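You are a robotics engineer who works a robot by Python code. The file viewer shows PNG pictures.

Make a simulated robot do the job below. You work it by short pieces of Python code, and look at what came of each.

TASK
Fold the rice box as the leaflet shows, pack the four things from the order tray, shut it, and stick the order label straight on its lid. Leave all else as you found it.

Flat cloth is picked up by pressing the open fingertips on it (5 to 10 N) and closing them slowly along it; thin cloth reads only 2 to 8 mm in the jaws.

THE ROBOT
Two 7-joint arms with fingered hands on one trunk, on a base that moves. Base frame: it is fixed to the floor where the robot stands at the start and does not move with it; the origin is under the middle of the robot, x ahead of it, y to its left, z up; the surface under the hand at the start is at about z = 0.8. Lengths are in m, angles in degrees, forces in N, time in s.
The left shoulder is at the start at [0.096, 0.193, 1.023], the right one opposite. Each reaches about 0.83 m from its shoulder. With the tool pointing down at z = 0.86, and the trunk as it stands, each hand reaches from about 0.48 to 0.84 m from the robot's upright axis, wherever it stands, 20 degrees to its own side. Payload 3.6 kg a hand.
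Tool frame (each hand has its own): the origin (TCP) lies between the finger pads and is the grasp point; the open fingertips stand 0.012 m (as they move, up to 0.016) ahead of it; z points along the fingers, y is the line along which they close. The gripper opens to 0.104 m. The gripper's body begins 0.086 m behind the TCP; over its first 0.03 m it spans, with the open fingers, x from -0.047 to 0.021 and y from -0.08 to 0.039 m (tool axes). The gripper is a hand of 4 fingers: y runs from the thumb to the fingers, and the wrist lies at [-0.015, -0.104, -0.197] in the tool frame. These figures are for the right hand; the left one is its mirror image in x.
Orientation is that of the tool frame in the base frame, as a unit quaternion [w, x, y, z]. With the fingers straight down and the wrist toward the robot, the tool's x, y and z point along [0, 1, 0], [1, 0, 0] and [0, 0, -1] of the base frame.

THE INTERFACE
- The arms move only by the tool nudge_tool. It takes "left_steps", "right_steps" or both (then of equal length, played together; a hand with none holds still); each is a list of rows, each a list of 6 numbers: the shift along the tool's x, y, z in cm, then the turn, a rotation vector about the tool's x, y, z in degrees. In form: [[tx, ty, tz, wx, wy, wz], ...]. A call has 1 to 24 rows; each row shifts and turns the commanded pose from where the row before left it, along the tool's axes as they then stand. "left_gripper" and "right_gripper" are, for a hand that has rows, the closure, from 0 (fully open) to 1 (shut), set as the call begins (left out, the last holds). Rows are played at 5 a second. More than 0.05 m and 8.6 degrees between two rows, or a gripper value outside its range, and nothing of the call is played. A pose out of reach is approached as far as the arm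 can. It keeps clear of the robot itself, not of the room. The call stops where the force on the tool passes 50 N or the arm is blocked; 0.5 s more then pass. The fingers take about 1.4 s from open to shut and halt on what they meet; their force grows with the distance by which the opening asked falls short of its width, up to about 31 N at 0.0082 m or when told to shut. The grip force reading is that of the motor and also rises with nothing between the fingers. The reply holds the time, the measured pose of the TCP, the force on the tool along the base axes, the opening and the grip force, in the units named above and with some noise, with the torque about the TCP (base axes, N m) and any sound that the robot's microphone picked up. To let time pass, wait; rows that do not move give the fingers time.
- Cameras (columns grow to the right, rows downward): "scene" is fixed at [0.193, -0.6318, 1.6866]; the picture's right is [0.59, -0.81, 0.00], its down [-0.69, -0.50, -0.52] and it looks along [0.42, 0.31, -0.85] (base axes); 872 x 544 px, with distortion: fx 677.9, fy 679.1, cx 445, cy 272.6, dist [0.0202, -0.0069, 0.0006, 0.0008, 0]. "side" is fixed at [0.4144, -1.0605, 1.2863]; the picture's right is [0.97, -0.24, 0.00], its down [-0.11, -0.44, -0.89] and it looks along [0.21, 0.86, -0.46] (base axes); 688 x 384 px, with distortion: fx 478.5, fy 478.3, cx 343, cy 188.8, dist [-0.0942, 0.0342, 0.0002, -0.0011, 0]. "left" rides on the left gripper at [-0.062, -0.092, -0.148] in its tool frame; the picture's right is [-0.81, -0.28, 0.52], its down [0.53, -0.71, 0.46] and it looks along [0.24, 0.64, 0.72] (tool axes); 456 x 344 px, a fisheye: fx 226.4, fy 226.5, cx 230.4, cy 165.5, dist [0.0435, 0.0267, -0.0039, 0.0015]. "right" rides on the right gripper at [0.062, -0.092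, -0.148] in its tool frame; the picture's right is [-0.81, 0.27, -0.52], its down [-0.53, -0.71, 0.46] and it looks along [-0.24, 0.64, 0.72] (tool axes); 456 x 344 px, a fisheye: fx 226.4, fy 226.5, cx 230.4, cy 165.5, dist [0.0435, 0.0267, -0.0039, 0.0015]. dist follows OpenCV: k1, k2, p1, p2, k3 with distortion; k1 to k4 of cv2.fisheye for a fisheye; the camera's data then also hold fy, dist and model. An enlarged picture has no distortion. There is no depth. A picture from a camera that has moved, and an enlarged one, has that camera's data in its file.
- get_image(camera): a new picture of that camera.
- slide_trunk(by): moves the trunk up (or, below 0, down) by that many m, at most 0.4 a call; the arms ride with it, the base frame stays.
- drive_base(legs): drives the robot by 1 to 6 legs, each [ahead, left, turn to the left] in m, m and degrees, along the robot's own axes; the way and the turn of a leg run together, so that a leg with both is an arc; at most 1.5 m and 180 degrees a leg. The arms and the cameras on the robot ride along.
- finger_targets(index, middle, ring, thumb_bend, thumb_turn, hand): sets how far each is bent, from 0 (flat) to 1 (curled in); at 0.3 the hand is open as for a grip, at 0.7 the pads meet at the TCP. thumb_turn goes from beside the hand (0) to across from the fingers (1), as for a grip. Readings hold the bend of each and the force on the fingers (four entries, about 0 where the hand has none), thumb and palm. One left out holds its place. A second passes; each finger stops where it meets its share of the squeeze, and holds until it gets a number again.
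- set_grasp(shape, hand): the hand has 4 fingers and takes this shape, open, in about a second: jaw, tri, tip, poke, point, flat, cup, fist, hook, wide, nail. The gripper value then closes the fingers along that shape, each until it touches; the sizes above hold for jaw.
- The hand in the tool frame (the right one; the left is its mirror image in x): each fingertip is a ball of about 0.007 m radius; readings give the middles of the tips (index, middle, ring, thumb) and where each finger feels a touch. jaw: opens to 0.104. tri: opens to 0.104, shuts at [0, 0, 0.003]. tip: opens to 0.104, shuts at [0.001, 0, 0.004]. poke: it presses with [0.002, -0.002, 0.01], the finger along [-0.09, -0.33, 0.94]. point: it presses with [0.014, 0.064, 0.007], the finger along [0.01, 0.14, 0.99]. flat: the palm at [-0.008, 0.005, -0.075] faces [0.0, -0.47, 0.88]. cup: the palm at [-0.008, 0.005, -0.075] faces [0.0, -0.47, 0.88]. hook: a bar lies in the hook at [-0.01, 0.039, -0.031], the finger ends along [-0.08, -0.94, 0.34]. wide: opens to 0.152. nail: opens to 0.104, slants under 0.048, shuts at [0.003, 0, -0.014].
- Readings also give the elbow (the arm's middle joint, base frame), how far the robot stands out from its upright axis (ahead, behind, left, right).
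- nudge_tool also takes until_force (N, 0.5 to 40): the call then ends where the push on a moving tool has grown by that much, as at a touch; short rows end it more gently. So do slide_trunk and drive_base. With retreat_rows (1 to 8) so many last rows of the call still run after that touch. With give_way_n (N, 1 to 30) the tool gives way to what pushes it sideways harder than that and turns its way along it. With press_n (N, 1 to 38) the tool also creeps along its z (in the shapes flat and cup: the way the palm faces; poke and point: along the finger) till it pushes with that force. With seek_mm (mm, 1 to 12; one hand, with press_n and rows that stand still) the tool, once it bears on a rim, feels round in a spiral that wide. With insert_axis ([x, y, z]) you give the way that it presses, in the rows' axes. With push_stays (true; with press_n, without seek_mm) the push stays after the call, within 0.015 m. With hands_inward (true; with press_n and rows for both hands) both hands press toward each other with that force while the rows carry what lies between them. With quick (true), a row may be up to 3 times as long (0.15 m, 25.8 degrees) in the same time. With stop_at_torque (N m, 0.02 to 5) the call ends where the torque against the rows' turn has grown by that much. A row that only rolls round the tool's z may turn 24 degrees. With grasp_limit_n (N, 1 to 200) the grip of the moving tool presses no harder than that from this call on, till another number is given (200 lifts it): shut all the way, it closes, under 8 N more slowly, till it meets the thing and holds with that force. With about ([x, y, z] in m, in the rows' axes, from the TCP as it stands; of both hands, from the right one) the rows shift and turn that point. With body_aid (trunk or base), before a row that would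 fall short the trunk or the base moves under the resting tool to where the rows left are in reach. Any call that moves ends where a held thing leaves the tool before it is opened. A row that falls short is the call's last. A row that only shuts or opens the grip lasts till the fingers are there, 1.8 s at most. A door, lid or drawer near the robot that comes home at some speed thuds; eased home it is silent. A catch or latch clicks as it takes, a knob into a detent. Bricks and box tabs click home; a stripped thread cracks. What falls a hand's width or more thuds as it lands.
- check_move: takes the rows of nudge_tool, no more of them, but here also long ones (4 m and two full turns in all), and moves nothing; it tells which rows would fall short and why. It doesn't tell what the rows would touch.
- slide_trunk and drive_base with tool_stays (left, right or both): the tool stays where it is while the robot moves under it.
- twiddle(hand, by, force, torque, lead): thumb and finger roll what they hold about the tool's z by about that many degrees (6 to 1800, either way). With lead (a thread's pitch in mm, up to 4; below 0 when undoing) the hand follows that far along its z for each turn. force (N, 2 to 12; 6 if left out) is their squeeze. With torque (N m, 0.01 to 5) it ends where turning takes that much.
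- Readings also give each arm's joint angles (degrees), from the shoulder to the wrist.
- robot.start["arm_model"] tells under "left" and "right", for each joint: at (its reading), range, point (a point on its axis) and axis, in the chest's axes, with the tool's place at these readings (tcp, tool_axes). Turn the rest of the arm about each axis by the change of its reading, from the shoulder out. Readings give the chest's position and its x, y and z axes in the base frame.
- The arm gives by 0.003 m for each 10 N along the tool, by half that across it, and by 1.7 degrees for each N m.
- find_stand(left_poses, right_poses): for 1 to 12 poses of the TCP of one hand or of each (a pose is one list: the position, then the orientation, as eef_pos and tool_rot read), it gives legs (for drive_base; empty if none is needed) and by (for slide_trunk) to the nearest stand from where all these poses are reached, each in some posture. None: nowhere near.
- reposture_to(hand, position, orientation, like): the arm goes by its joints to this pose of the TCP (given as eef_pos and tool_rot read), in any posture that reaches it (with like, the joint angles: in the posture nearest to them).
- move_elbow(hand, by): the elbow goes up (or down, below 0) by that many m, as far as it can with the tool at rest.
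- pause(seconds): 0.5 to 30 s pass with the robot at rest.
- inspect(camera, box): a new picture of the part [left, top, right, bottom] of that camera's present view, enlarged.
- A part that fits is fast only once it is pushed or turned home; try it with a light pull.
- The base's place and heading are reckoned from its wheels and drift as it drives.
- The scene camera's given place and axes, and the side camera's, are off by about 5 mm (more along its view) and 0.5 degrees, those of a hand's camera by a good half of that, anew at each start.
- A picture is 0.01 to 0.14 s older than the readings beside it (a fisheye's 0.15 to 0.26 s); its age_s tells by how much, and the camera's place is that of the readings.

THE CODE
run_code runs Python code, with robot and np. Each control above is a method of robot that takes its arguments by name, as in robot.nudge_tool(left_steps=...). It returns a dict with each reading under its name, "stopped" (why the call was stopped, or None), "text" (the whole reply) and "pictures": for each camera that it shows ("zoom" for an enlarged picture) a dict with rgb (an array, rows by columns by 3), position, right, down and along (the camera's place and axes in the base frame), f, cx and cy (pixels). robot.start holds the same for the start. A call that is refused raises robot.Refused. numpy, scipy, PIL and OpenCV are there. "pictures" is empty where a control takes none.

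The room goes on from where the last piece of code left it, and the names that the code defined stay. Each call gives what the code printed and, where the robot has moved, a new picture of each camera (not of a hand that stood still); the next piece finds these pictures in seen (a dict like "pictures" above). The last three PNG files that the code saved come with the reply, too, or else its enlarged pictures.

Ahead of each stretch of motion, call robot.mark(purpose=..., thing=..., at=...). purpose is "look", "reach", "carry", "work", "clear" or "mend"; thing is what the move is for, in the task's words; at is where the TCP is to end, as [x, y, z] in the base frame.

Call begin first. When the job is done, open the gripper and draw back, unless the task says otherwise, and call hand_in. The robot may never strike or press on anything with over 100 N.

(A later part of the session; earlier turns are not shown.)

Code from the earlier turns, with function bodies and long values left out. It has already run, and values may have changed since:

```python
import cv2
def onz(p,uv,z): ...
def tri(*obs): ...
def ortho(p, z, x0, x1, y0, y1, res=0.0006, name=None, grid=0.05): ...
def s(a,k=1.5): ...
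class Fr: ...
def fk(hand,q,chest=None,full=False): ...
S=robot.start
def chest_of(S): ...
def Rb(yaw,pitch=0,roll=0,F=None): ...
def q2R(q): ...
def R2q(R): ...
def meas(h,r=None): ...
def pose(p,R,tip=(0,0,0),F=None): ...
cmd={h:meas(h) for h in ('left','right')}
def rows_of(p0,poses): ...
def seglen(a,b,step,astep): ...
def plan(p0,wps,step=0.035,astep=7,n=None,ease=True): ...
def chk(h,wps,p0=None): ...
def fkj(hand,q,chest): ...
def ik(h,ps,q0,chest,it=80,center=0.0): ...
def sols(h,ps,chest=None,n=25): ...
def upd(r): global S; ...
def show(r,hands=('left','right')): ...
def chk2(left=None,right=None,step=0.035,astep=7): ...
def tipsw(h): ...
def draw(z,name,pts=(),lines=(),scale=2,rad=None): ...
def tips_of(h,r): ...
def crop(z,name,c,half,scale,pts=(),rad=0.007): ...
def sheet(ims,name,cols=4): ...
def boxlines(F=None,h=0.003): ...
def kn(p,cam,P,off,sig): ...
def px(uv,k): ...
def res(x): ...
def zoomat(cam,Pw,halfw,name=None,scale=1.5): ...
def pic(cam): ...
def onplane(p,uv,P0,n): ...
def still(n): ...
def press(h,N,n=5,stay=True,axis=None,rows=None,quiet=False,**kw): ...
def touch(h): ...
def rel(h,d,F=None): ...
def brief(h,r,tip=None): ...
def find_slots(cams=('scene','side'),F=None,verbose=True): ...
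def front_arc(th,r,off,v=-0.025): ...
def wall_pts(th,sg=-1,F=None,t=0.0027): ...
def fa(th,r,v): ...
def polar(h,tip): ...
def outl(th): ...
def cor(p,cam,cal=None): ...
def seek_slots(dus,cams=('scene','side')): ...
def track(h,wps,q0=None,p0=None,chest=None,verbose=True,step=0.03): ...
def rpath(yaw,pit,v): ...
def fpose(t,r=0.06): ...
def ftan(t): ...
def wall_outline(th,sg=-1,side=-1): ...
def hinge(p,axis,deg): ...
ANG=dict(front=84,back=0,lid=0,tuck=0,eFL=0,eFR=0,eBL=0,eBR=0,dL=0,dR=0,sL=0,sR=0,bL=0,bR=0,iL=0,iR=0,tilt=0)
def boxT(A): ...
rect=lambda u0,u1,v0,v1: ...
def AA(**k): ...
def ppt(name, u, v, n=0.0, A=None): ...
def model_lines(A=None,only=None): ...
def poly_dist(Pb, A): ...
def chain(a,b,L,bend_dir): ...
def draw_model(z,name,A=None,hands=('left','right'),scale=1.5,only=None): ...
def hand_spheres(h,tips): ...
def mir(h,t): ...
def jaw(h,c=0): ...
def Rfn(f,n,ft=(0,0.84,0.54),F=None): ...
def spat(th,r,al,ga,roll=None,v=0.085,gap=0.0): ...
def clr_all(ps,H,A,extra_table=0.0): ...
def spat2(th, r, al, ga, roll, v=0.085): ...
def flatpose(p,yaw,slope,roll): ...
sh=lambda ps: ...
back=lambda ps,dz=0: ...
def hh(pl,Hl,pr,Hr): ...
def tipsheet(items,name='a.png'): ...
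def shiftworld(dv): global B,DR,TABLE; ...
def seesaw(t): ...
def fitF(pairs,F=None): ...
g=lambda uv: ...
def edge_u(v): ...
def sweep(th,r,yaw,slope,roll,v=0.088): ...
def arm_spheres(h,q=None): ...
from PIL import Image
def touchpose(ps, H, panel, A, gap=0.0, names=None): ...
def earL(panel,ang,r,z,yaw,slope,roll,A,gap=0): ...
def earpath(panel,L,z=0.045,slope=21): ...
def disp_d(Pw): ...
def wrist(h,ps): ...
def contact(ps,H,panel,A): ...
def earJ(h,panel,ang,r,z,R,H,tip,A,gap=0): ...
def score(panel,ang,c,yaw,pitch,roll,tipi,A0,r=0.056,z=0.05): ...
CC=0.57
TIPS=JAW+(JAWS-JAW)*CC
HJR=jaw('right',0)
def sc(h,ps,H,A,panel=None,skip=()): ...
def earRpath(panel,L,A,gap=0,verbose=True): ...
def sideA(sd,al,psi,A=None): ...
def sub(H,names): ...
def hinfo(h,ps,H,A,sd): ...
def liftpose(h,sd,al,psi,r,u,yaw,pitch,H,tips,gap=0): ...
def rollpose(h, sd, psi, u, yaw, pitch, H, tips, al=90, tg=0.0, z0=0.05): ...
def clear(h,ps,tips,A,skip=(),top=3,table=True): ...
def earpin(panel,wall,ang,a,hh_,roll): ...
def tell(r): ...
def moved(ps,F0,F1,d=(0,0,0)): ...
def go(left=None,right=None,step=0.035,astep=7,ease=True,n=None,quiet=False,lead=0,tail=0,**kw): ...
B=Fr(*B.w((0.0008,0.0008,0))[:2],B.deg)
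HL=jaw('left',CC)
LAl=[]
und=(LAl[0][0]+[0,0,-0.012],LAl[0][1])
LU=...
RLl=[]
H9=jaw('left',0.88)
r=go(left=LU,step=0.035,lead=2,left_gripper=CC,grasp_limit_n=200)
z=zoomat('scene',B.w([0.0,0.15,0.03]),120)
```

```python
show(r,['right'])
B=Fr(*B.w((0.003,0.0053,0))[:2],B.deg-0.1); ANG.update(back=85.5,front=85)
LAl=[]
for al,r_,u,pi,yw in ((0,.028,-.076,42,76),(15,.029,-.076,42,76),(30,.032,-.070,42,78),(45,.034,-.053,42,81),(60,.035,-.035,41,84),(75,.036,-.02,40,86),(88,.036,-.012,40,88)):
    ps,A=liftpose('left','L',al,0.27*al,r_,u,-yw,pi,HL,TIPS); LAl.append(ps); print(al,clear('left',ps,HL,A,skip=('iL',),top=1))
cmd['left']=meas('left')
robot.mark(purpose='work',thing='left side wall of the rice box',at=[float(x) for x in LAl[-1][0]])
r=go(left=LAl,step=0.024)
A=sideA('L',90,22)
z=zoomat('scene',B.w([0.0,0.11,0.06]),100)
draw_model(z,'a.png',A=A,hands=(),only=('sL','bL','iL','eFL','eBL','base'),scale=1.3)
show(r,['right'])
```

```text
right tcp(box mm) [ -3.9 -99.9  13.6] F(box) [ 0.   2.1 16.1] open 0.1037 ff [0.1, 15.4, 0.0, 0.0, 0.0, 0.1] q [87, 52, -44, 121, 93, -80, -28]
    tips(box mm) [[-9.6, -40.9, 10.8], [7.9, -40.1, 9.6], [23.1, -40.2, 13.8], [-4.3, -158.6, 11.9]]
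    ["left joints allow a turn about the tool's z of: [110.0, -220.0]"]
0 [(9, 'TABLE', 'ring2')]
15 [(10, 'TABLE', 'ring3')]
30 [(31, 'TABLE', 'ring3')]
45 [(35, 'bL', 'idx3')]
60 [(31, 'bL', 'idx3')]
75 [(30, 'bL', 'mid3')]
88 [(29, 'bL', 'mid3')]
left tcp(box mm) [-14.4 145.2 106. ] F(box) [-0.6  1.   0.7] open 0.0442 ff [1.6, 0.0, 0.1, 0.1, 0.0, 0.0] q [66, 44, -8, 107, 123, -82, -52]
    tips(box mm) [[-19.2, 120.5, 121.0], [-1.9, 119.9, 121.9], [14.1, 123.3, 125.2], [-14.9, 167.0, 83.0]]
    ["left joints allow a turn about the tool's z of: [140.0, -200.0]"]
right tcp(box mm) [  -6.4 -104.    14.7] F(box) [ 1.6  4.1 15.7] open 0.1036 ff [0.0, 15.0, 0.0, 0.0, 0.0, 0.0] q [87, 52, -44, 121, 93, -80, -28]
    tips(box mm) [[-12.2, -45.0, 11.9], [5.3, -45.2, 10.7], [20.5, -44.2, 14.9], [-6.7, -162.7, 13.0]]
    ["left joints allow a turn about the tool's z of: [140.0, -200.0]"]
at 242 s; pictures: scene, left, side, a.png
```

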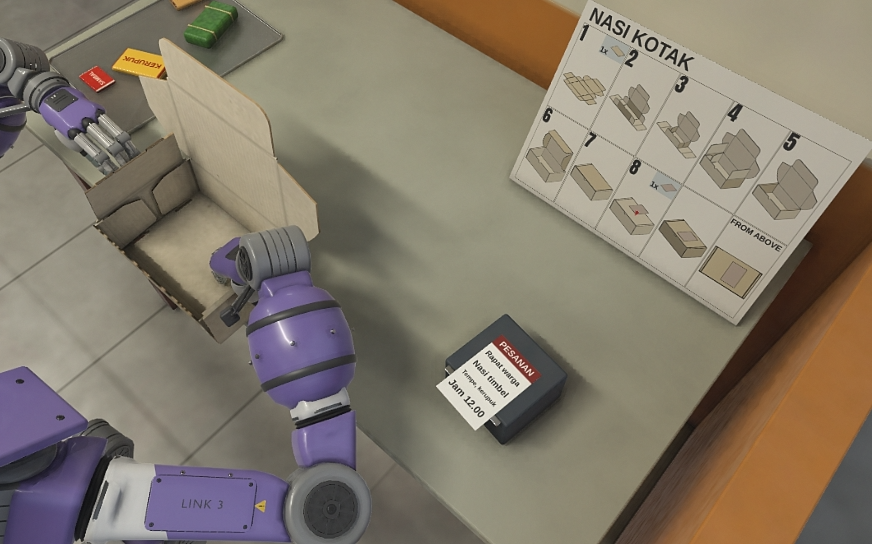

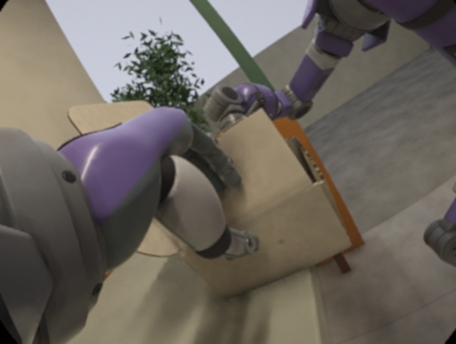

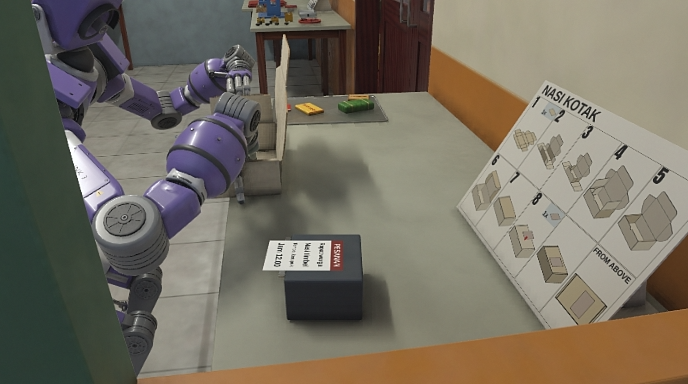

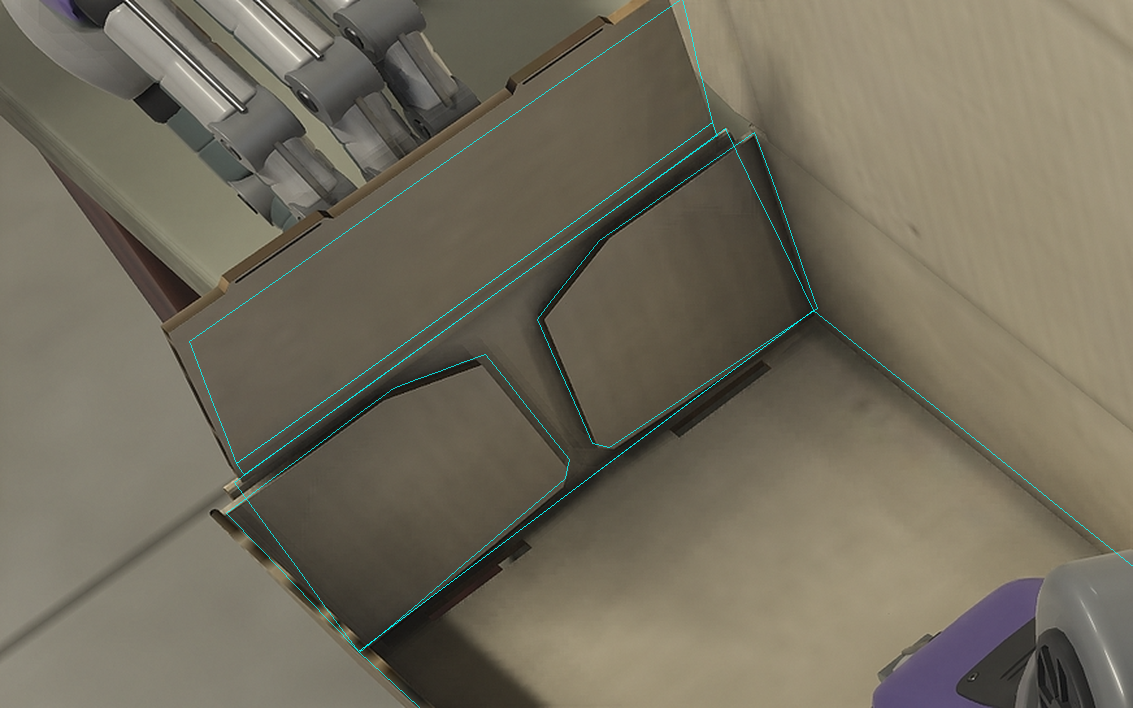

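```python
try: Bn=find_slots(cams=('scene',))
except Exception as e: print(e)
B=Fr(*B.w((-0.0015,-0.0018,0))[:2],B.deg)
RLl=[rollpose('left','L',psi,-0.008,-90,pi,HL,TIPS,tg=0.0005)[0] for psi,pi in ((50,41),(70,41),(90,36),(110,28),(130,17),(147,6))]
robot.mark(purpose='work',thing='left inner side flap of the rice box',at=[float(x) for x in RLl[-1][0]])
r=go(left=RLl,n=13,until_force=16)
A=sideA('L',90,145)
z=zoomat('scene',B.w([0.0,0.10,0.05]),100)
draw_model(z,'a.png',A=A,hands=(),only=('sL','bL','iL','base'),scale=1.3)
```

```text
[]
code17:16: RuntimeWarning: Mean of empty slice.
  a=A-A.mean(0);q=Q-Q.mean(0); th=np.arctan2((a[:,0]*q[:,1]-a[:,1]*q[:,0]).sum(),(a*q).sum())
numpy/_core/_methods.py:144: RuntimeWarning: invalid value encountered in scalar divide
  ret = ret.dtype.type(ret / rcount)
too many indices for array: array is 1-dimensional, but 2 were indexed
left tcp(box mm) [ -9.4 103.3  35.6] F(box) [-0.   0.5  2.3] open 0.0453 ff [0.9, 1.1, 0.0, 0.0, 0.4, 0.0] q [82, 41, -32, 114, 95, -90, -36]
    tips(box mm) [[-15.5, 73.0, 34.5], [1.1, 74.0, 35.3], [18.5, 73.8, 38.9], [-9.2, 134.3, 28.7]]
    ["left joints allow a turn about the tool's z of: [160.0, -210.0]"]
at 247 s; pictures: scene, left, side, a.png
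```

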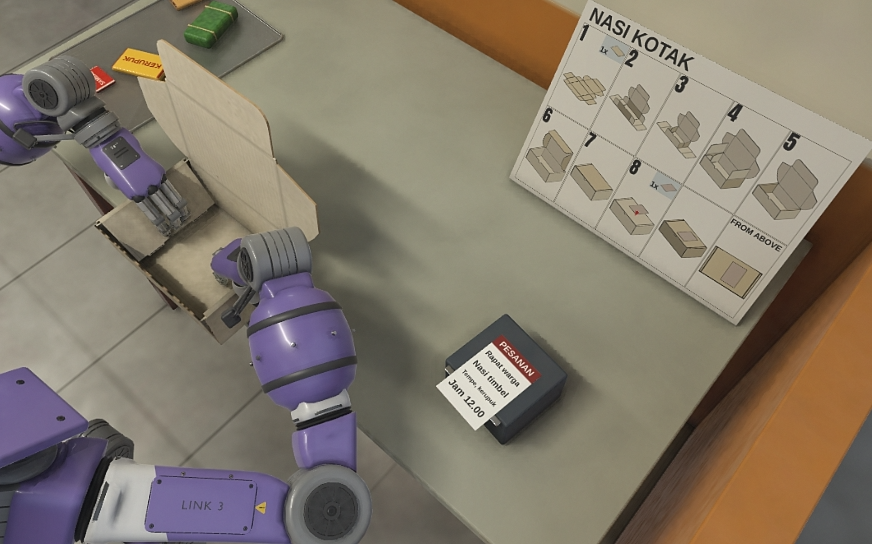

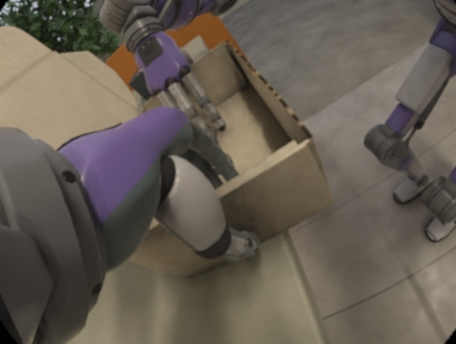

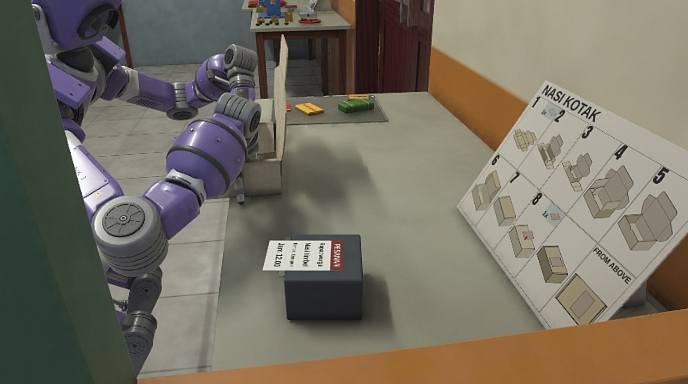

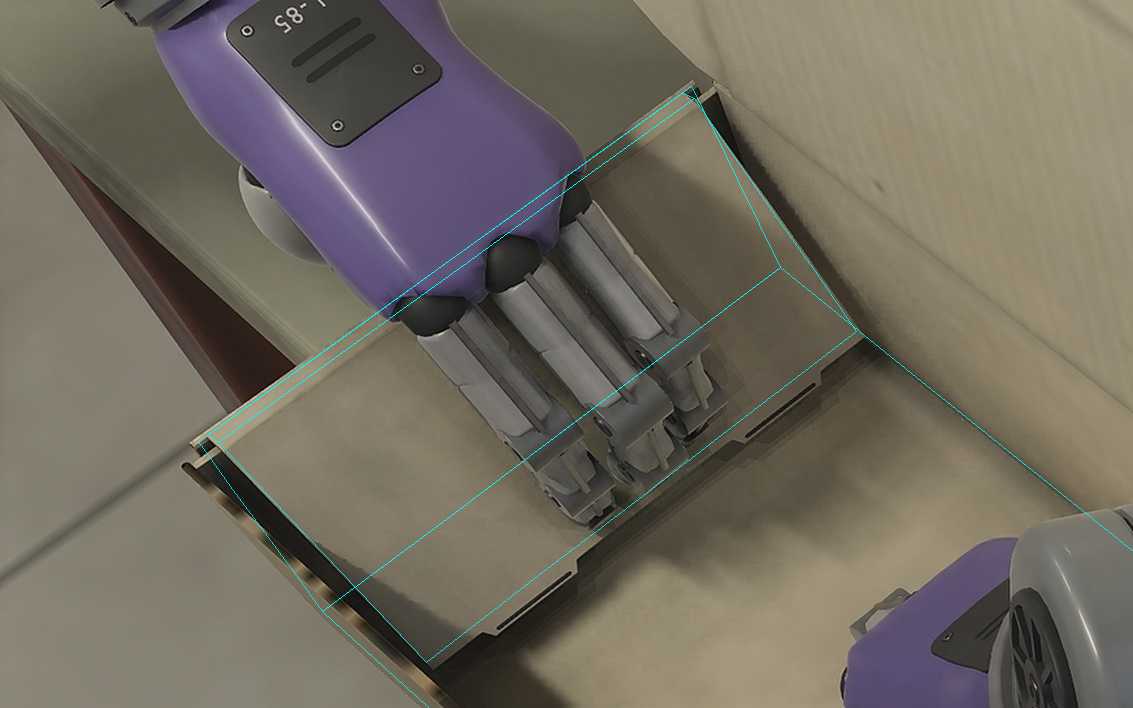

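```python
p2=pose((-0.008,0.1255,0.025),Rb(-90,3),(0,0,0.0035))
r=go(left=[p2],n=3,ease=False,tail=3,left_gripper=1.0,grasp_limit_n=200); tell(r)
print(S['left_finger_force'],S['left_bend']); show(r,['right'])
z=zoomat('scene',B.w([0.0,0.11,0.03]),60,name='a.png')
```

```text
left tcp(box mm) [ -9.6 123.2  27.1] F(box) [-0.8 -9.3  1.8] open 0.0322 ff [6.7, 4.7, 0.8, 0.0, 2.4, 0.0] q [82, 43, -32, 114, 95, -91, -38]
    tips(box mm) [[-16.2, 98.5, 23.9], [1.9, 97.5, 24.1], [18.8, 97.1, 28.5], [-11.1, 134.5, 26.6]]
    ["left joints allow a turn about the tool's z of: [160.0, -180.0]"]
['left_touch: [[-0.006, 0.0216, 0.0043], [0.011, 0.0205, 0.005], [0.0279, 0.02, 0.002], [-0.0017, -0.0055, 0.0]]', 'right_touch: [-, [-0.0093, 0.0668, 0.0101], -, -]']
13.8 [0.56, 0.55, 0.56, 0.62, 1.0]
right tcp(box mm) [  -5.  -103.1   13.6] F(box) [-0.3  4.8 14.5] open 0.0992 ff [0.1, 14.7, 0.0, 0.0, 0.1, 0.0] q [87, 52, -44, 121, 93, -79, -28]
    tips(box mm) [[-10.8, -44.1, 10.9], [6.6, -38.7, 10.3], [21.9, -43.4, 13.9], [-5.4, -161.8, 11.8]]
    ["left joints allow a turn about the tool's z of: [160.0, -180.0]"]
at 248 s; pictures: scene, right, left, side, a.png
```

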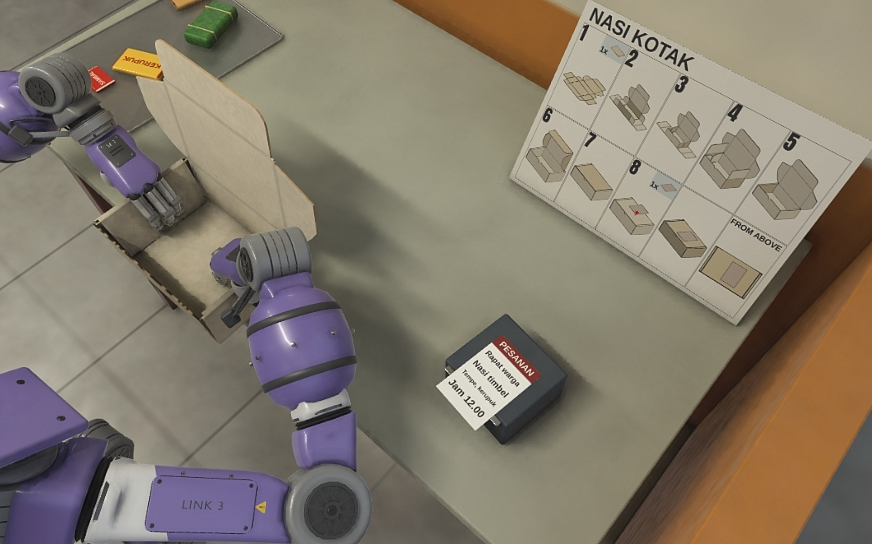

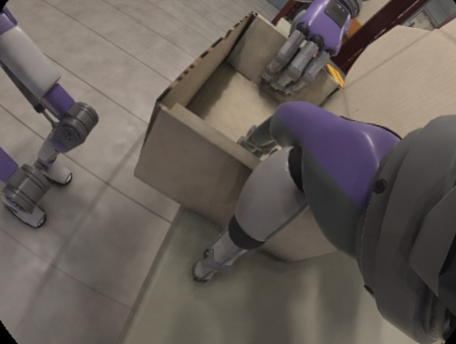

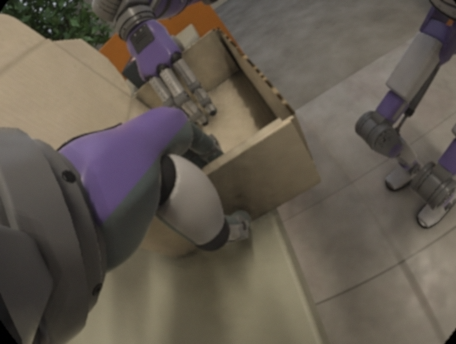

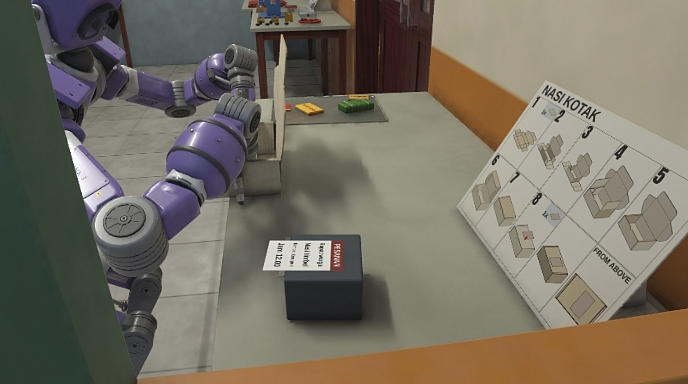

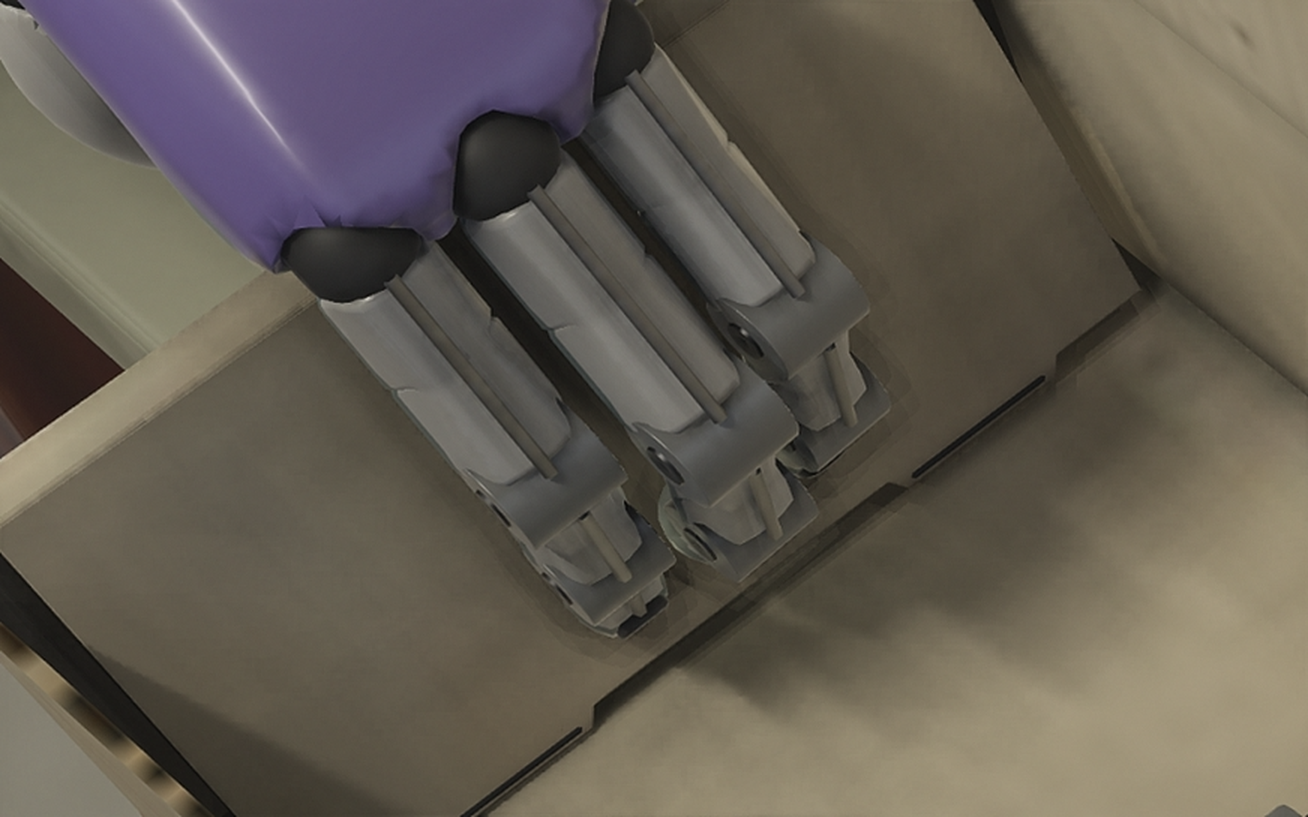

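```python
r=upd(robot.nudge_tool(left_steps=still(4))); show(r,['left','right']); tell(r)
print(S['left_finger_force'],S['left_bend'])
z=zoomat('scene',B.w([0.0,0.11,0.03]),60,name='a.png')
```

```text
left tcp(box mm) [ -9.4 124.7  26.8] F(box) [ 1.3 -4.5  0.5] open 0.0263 ff [10.3, 5.9, 0.5, 0.1, 11.9, 0.0] q [82, 43, -32, 114, 95, -91, -38]
    tips(box mm) [[-15.0, 103.7, 25.0], [1.1, 104.0, 25.1], [18.0, 103.0, 28.7], [-10.8, 133.1, 26.2]]
right tcp(box mm) [  -5.5 -101.3   14.6] F(box) [-0.   5.9 17. ] open 0.0987 ff [0.1, 17.0, 0.1, 0.0, 0.0, 0.0] q [87, 52, -44, 121, 93, -79, -28]
    tips(box mm) [[-11.5, -42.2, 12.3], [5.5, -43.8, 10.7], [21.2, -41.4, 15.3], [-5.8, -160.0, 12.5]]
    ["left joints allow a turn about the tool's z of: [160.0, -180.0]"]
['left_touch: [[-0.0062, 0.0162, 0.004], [0.0107, 0.0164, 0.0044], [0.0273, 0.0163, 0.0], [-0.0004, -0.0041, -0.0001]]', 'right_touch: [-, [-0.0084, 0.0601, 0.0113], -, -]']
24.3 [0.6, 0.59, 0.59, 0.63, 1.0]
at 250 s; pictures: scene, left, side, a.png
```

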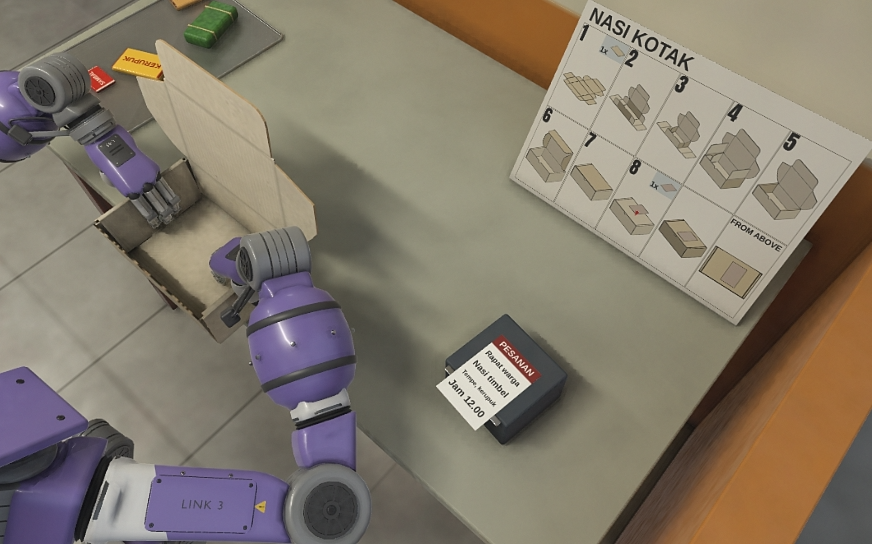

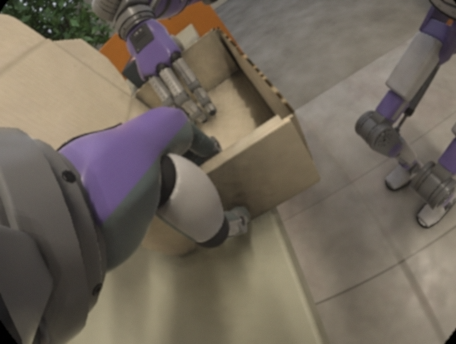

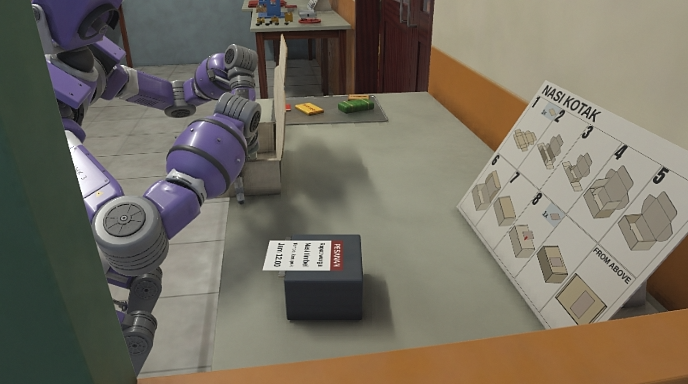

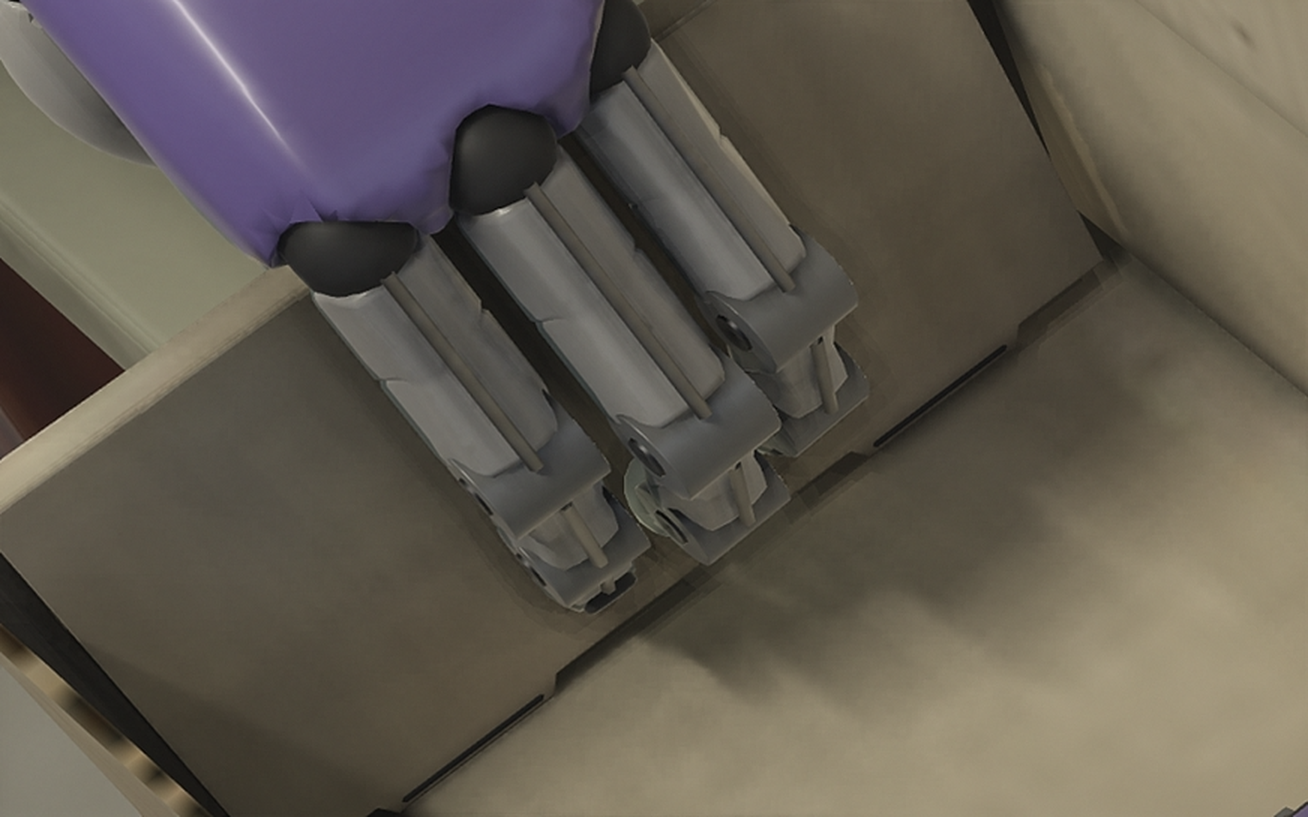

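```python
r=upd(robot.nudge_tool(left_steps=still(2),left_gripper=1.0,grasp_limit_n=200)); show(r,['left','right']); tell(r)
print(S['left_finger_force'],S['left_bend'])
z=zoomat('scene',B.w([0.0,0.11,0.03]),60,name='a.png')
```

```text
left tcp(box mm) [ -8.  124.9  26. ] F(box) [ 1.7 -0.2  0.2] open 0.0127 ff [14.6, 7.6, 1.8, 0.0, 23.6, 0.1] q [82, 43, -32, 114, 95, -91, -38]
    tips(box mm) [[-15.3, 111.4, 23.5], [2.8, 110.4, 22.5], [18.9, 110.1, 28.1], [-10.1, 131.1, 26.3]]
right tcp(box mm) [  -4.6 -102.5   14.7] F(box) [-1.4  1.1 16. ] open 0.1025 ff [0.1, 15.8, 0.0, 0.0, 0.1, 0.0] q [87, 52, -44, 121, 93, -80, -28]
    tips(box mm) [[-10.3, -43.5, 11.9], [6.3, -46.4, 10.5], [22.4, -42.8, 14.9], [-5.1, -161.2, 13.0]]
    ["left joints allow a turn about the tool's z of: [160.0, -180.0]"]
['left_touch: [[-0.0091, 0.009, 0.0035], [0.0109, 0.0094, 0.004], [0.0271, 0.01, -0.001], [-0.002, 0.0003, 0.0003]]', 'right_touch: [-, [-0.0095, 0.058, 0.0116], -, -]']
31.3 [0.66, 0.65, 0.65, 0.67, 1.0]
at 251 s; pictures: scene, right, left, side, a.png
```

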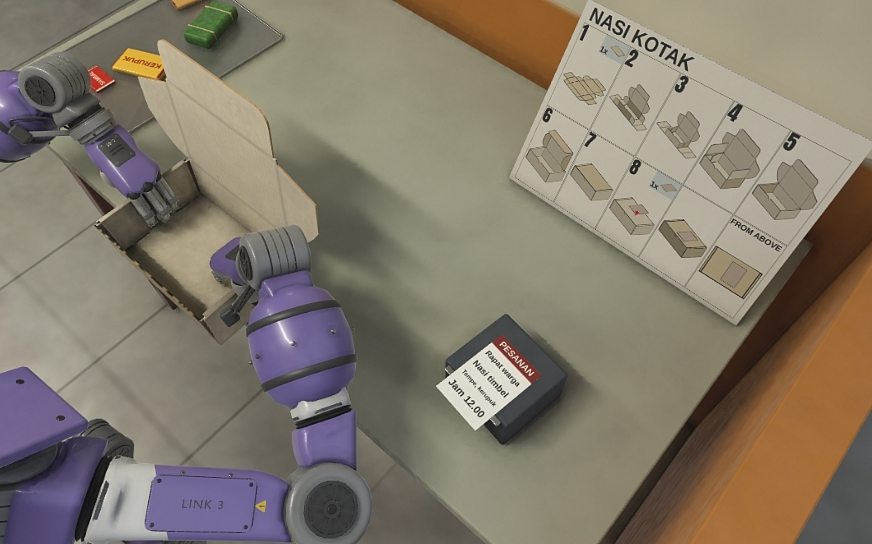

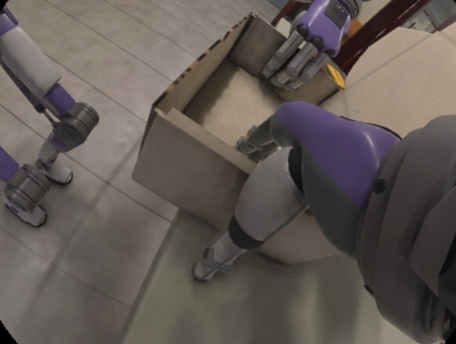

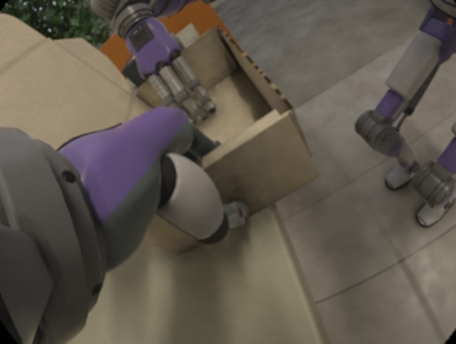

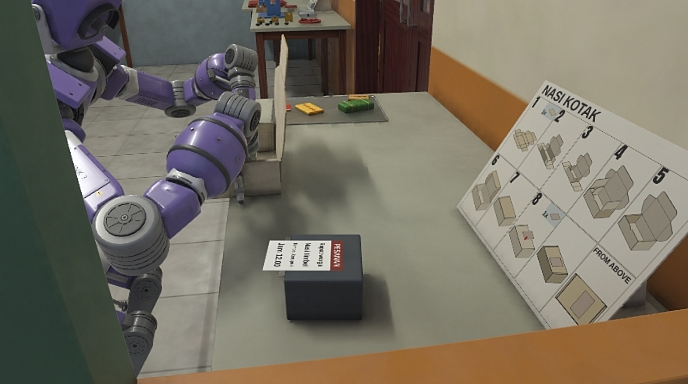

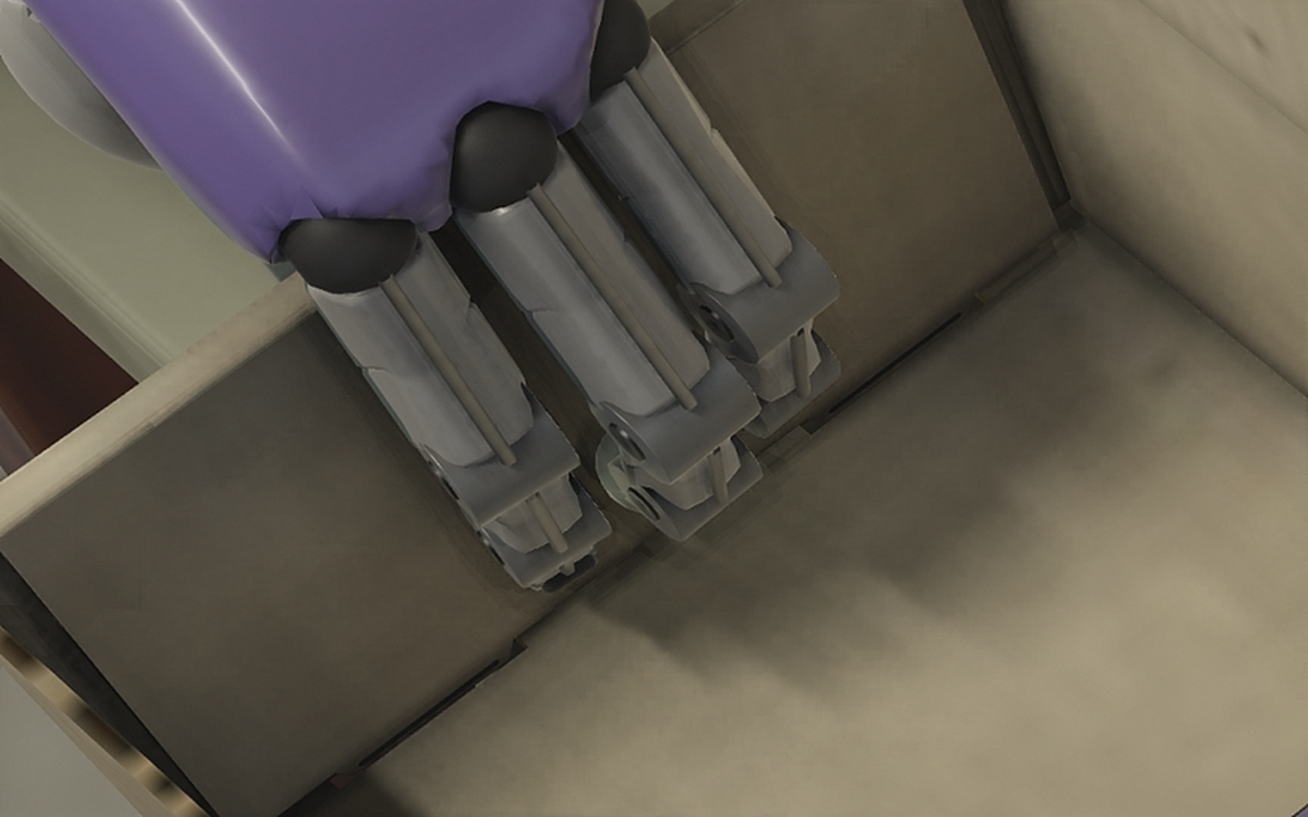

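```python
ANG.update(sL=90,bL=90,iL=90)
zs=zoomat('scene',np.array([0.76,0.42,0.81]),85,name='a.png')
zd=zoomat('side',np.array([0.73,0.42,0.81]),62,name='b.png')
q=robot.inspect(camera='scene',box=[505,95,775,300]); Image.fromarray(q['pictures']['zoom']['rgb']).resize((1308,int(1308*q['pictures']['zoom']['rgb'].shape[0]/q['pictures']['zoom']['rgb'].shape[1])),Image.LANCZOS).save('c.png')
```

```text
at 251 s; pictures: a.png, b.png, c.png
```

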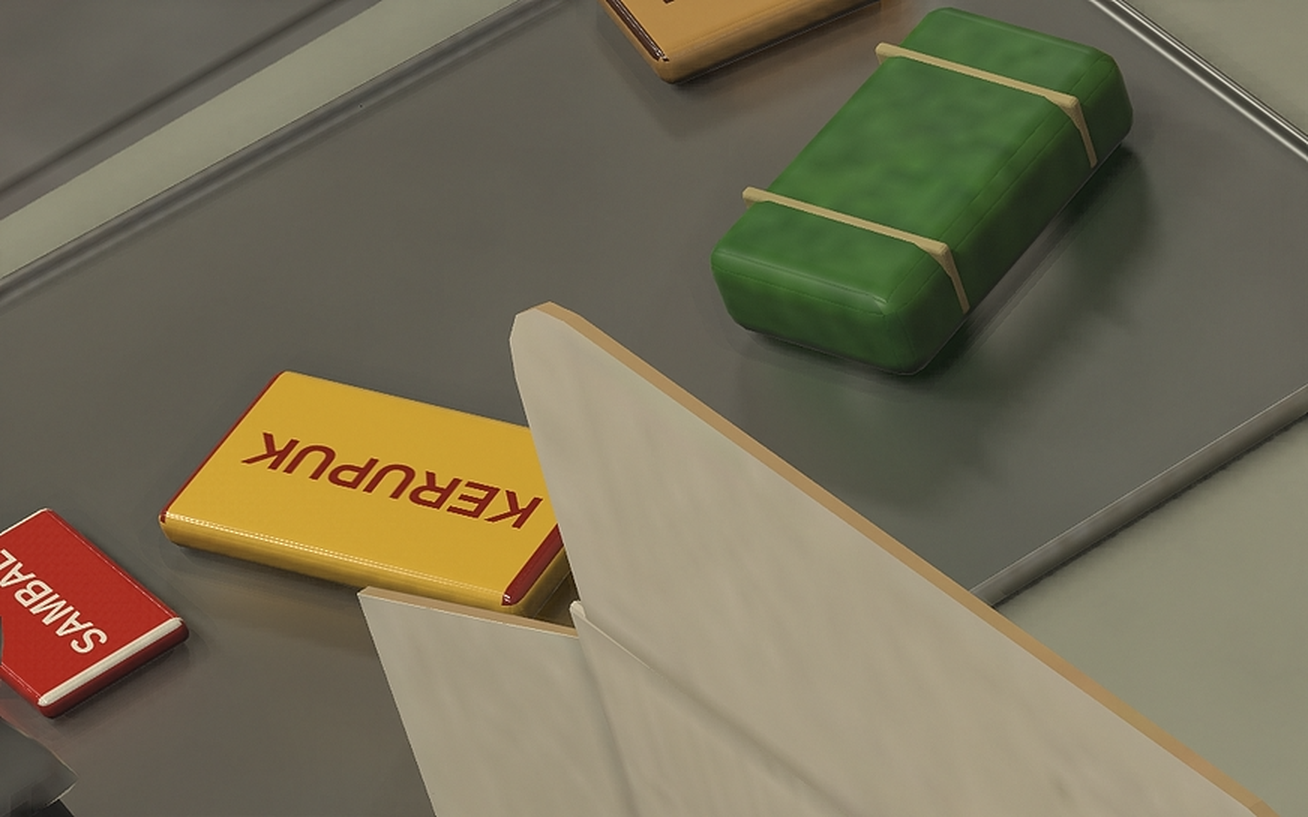

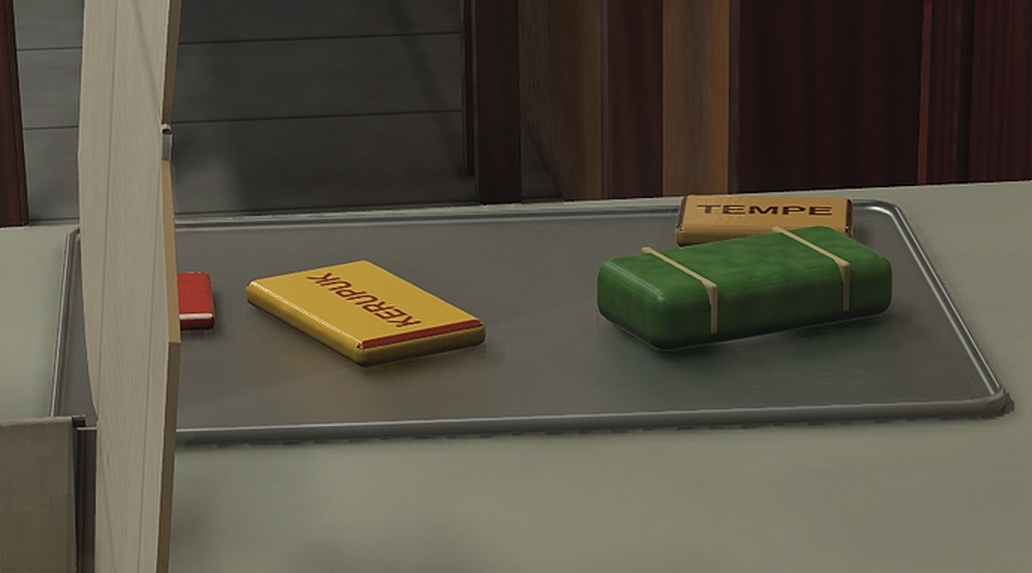

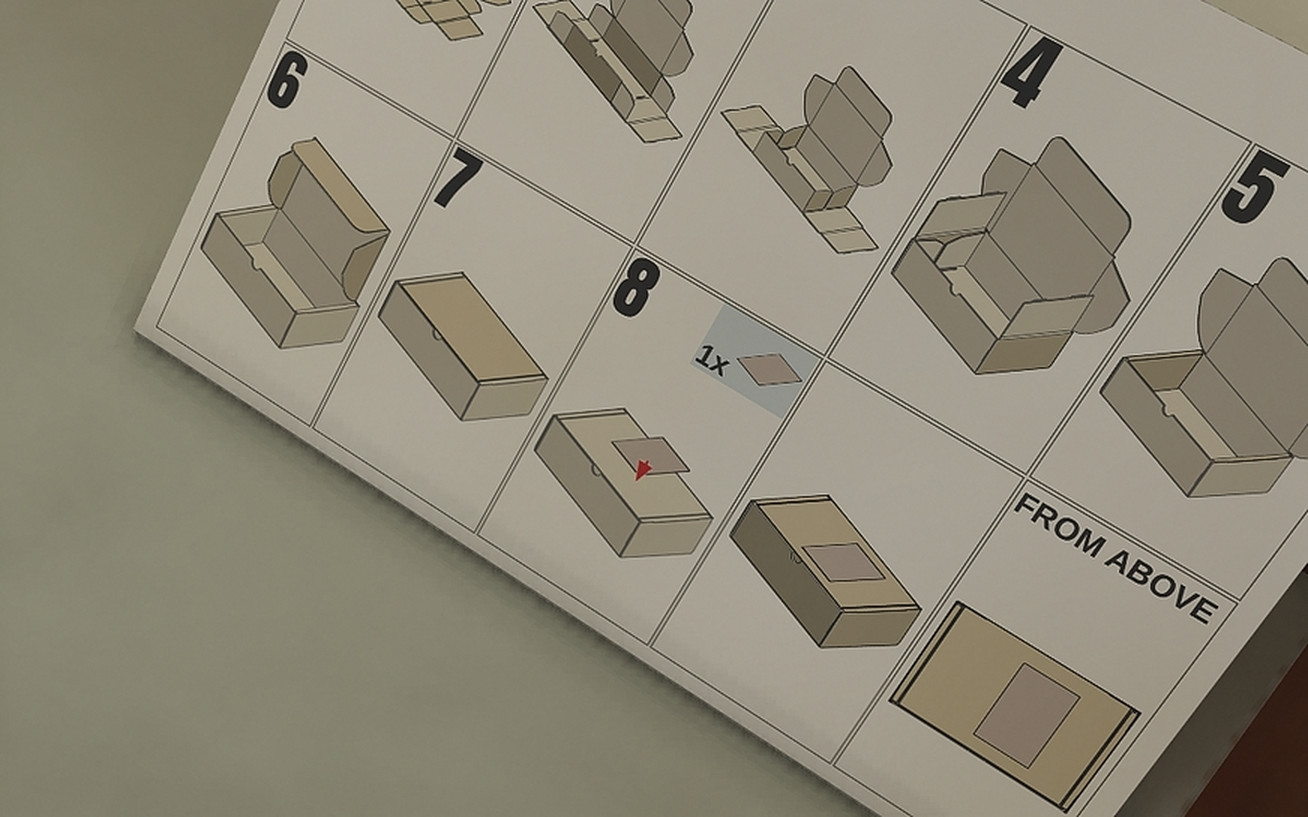

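```python
def T2(a,b): 
    X_,e=tri((zs,px(a,1.5)),(zd,px(b,1.5))); return X_.round(4),round(e[0]*1000,1)
print('rice straps',T2((748,190),(646,249)),T2((945,247),(714,286)),T2((881,45),(776,229)),T2((1075,99),(847,263)),T2((966,310),(714,333)),T2((1094,165),(846,311)))
print('kerupuk',T2((284,373),(366,262)),T2((163,515),(249,284)),T2((505,602),(360,346)))
print('sambal',T2((48,509),(208,273)),T2((183,622),(212,316)))
print('tempe',T2((668,65),(680,231)))
ortho(zs,0.835,0.72,0.92,0.32,0.50,res=0.0003,name='a.png',grid=0.02)
ortho(zs,0.815,0.54,0.76,0.33,0.48,res=0.0003,name='b.png',grid=0.02)
q=robot.inspect(camera='scene',box=[680,228,780,308]); im=q['pictures']['zoom']['rgb']; Image.fromarray(im).save('c.png'); print(im.shape)
```

```text
rice straps (array([0.7852, 0.4025, 0.8294]), np.float64(0.1)) (array([0.7988, 0.3465, 0.83  ]), np.float64(0.0)) (array([0.8437, 0.4175, 0.8293]), np.float64(0.1)) (array([0.8569, 0.3606, 0.8309]), np.float64(0.0)) (array([0.799 , 0.3471, 0.8108]), np.float64(0.2)) (array([0.857 , 0.3613, 0.8109]), np.float64(0.2))
kerupuk (array([0.6813, 0.4619, 0.8138]), np.float64(0.4)) (array([0.6306, 0.4461, 0.8132]), np.float64(0.1)) (array([0.6599, 0.3568, 0.813 ]), np.float64(0.5))
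sambal (array([0.6175, 0.4743, 0.81  ]), np.float64(0.5)) (array([0.611 , 0.4163, 0.8104]), np.float64(0.4))
tempe (array([0.8179, 0.4756, 0.8133]), np.float64(0.3))
(545, 872, 3)
at 251 s; pictures: a.png, b.png, c.png
```

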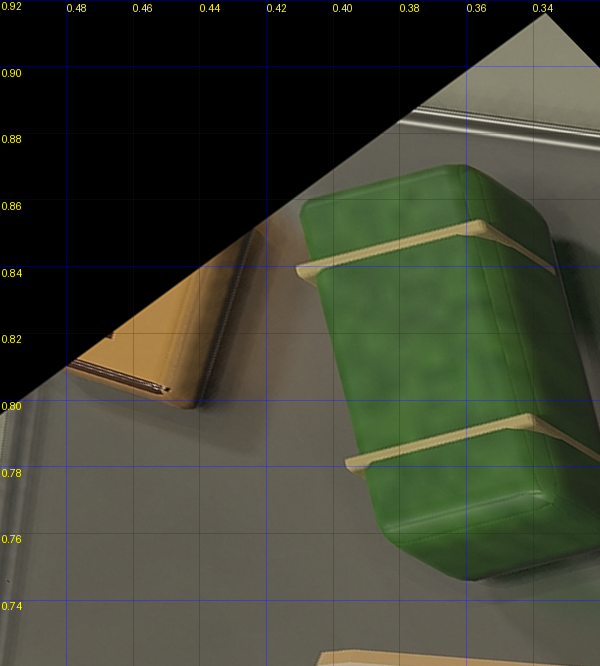

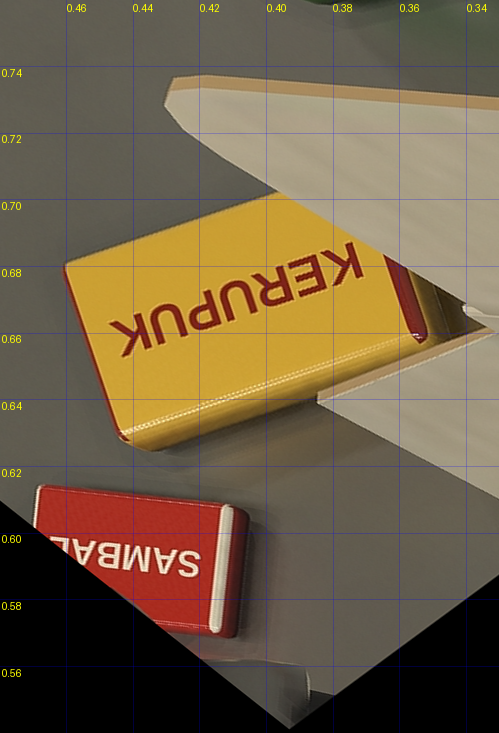

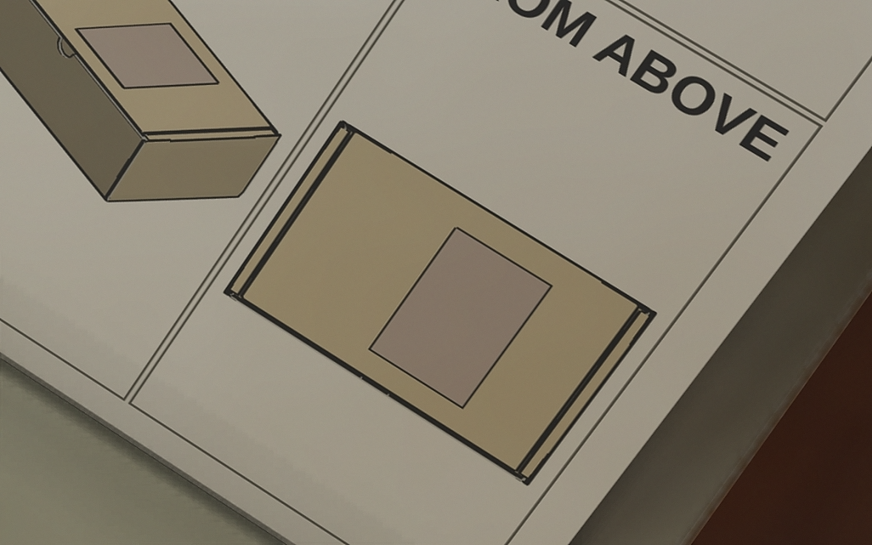

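```python
Hm=cv2.getPerspectiveTransform(np.float32([(342,122),(656,313),(528,484),(224,293)]),np.float32([(0.080,0.1235),(0.080,-0.1235),(-0.080,-0.1235),(-0.080,0.1235)]))
lab=cv2.perspectiveTransform(np.float32([[(457,228),(551,286),(463,408),(370,349)]]),Hm)[0]; print(lab.round(4),lab.mean(0).round(4))
IT={'rice':[0.8212,0.3818,13.8,0.104,0.056,0.0295],'kerupuk':[0.6705,0.4093,-72.0,0.096,0.056,0.0135],'sambal':[0.5950,0.4475,-96.3,0.060,0.040,0.0105],'tempe':[0.8585,0.4835,-16.0,0.075,0.042,0.0135]}
def cub(it,z0=0.802):
    x,y,d,L,W_,H_=it; F_=Fr(x,y,d); c=np.array([(L/2,W_/2),(L/2,-W_/2),(-L/2,-W_/2),(-L/2,W_/2),(L/2,W_/2)])
    top=F_.w(np.c_[c,np.full(5,H_)]); bot=F_.w(np.c_[c,np.full(5,z0-0.8)]); return [top,bot]+[np.array([top[i],bot[i]]) for i in range(4)]
Ls=sum([cub(v) for v in IT.values()],[])
draw(zs,'a.png',lines=Ls,scale=1.5); draw(zd,'b.png',lines=Ls,scale=2)
z=zoomat('side',np.array([0.85,0.47,0.815]),28); draw(z,'c.png',lines=Ls,scale=1.5); zt=z
```

```text
[[ 0.0569  0.0174]
 [ 0.0566 -0.0568]
 [-0.057  -0.0576]
 [-0.0565  0.0177]] [ 0.     -0.0198]
at 251 s; pictures: a.png, b.png, c.png
```

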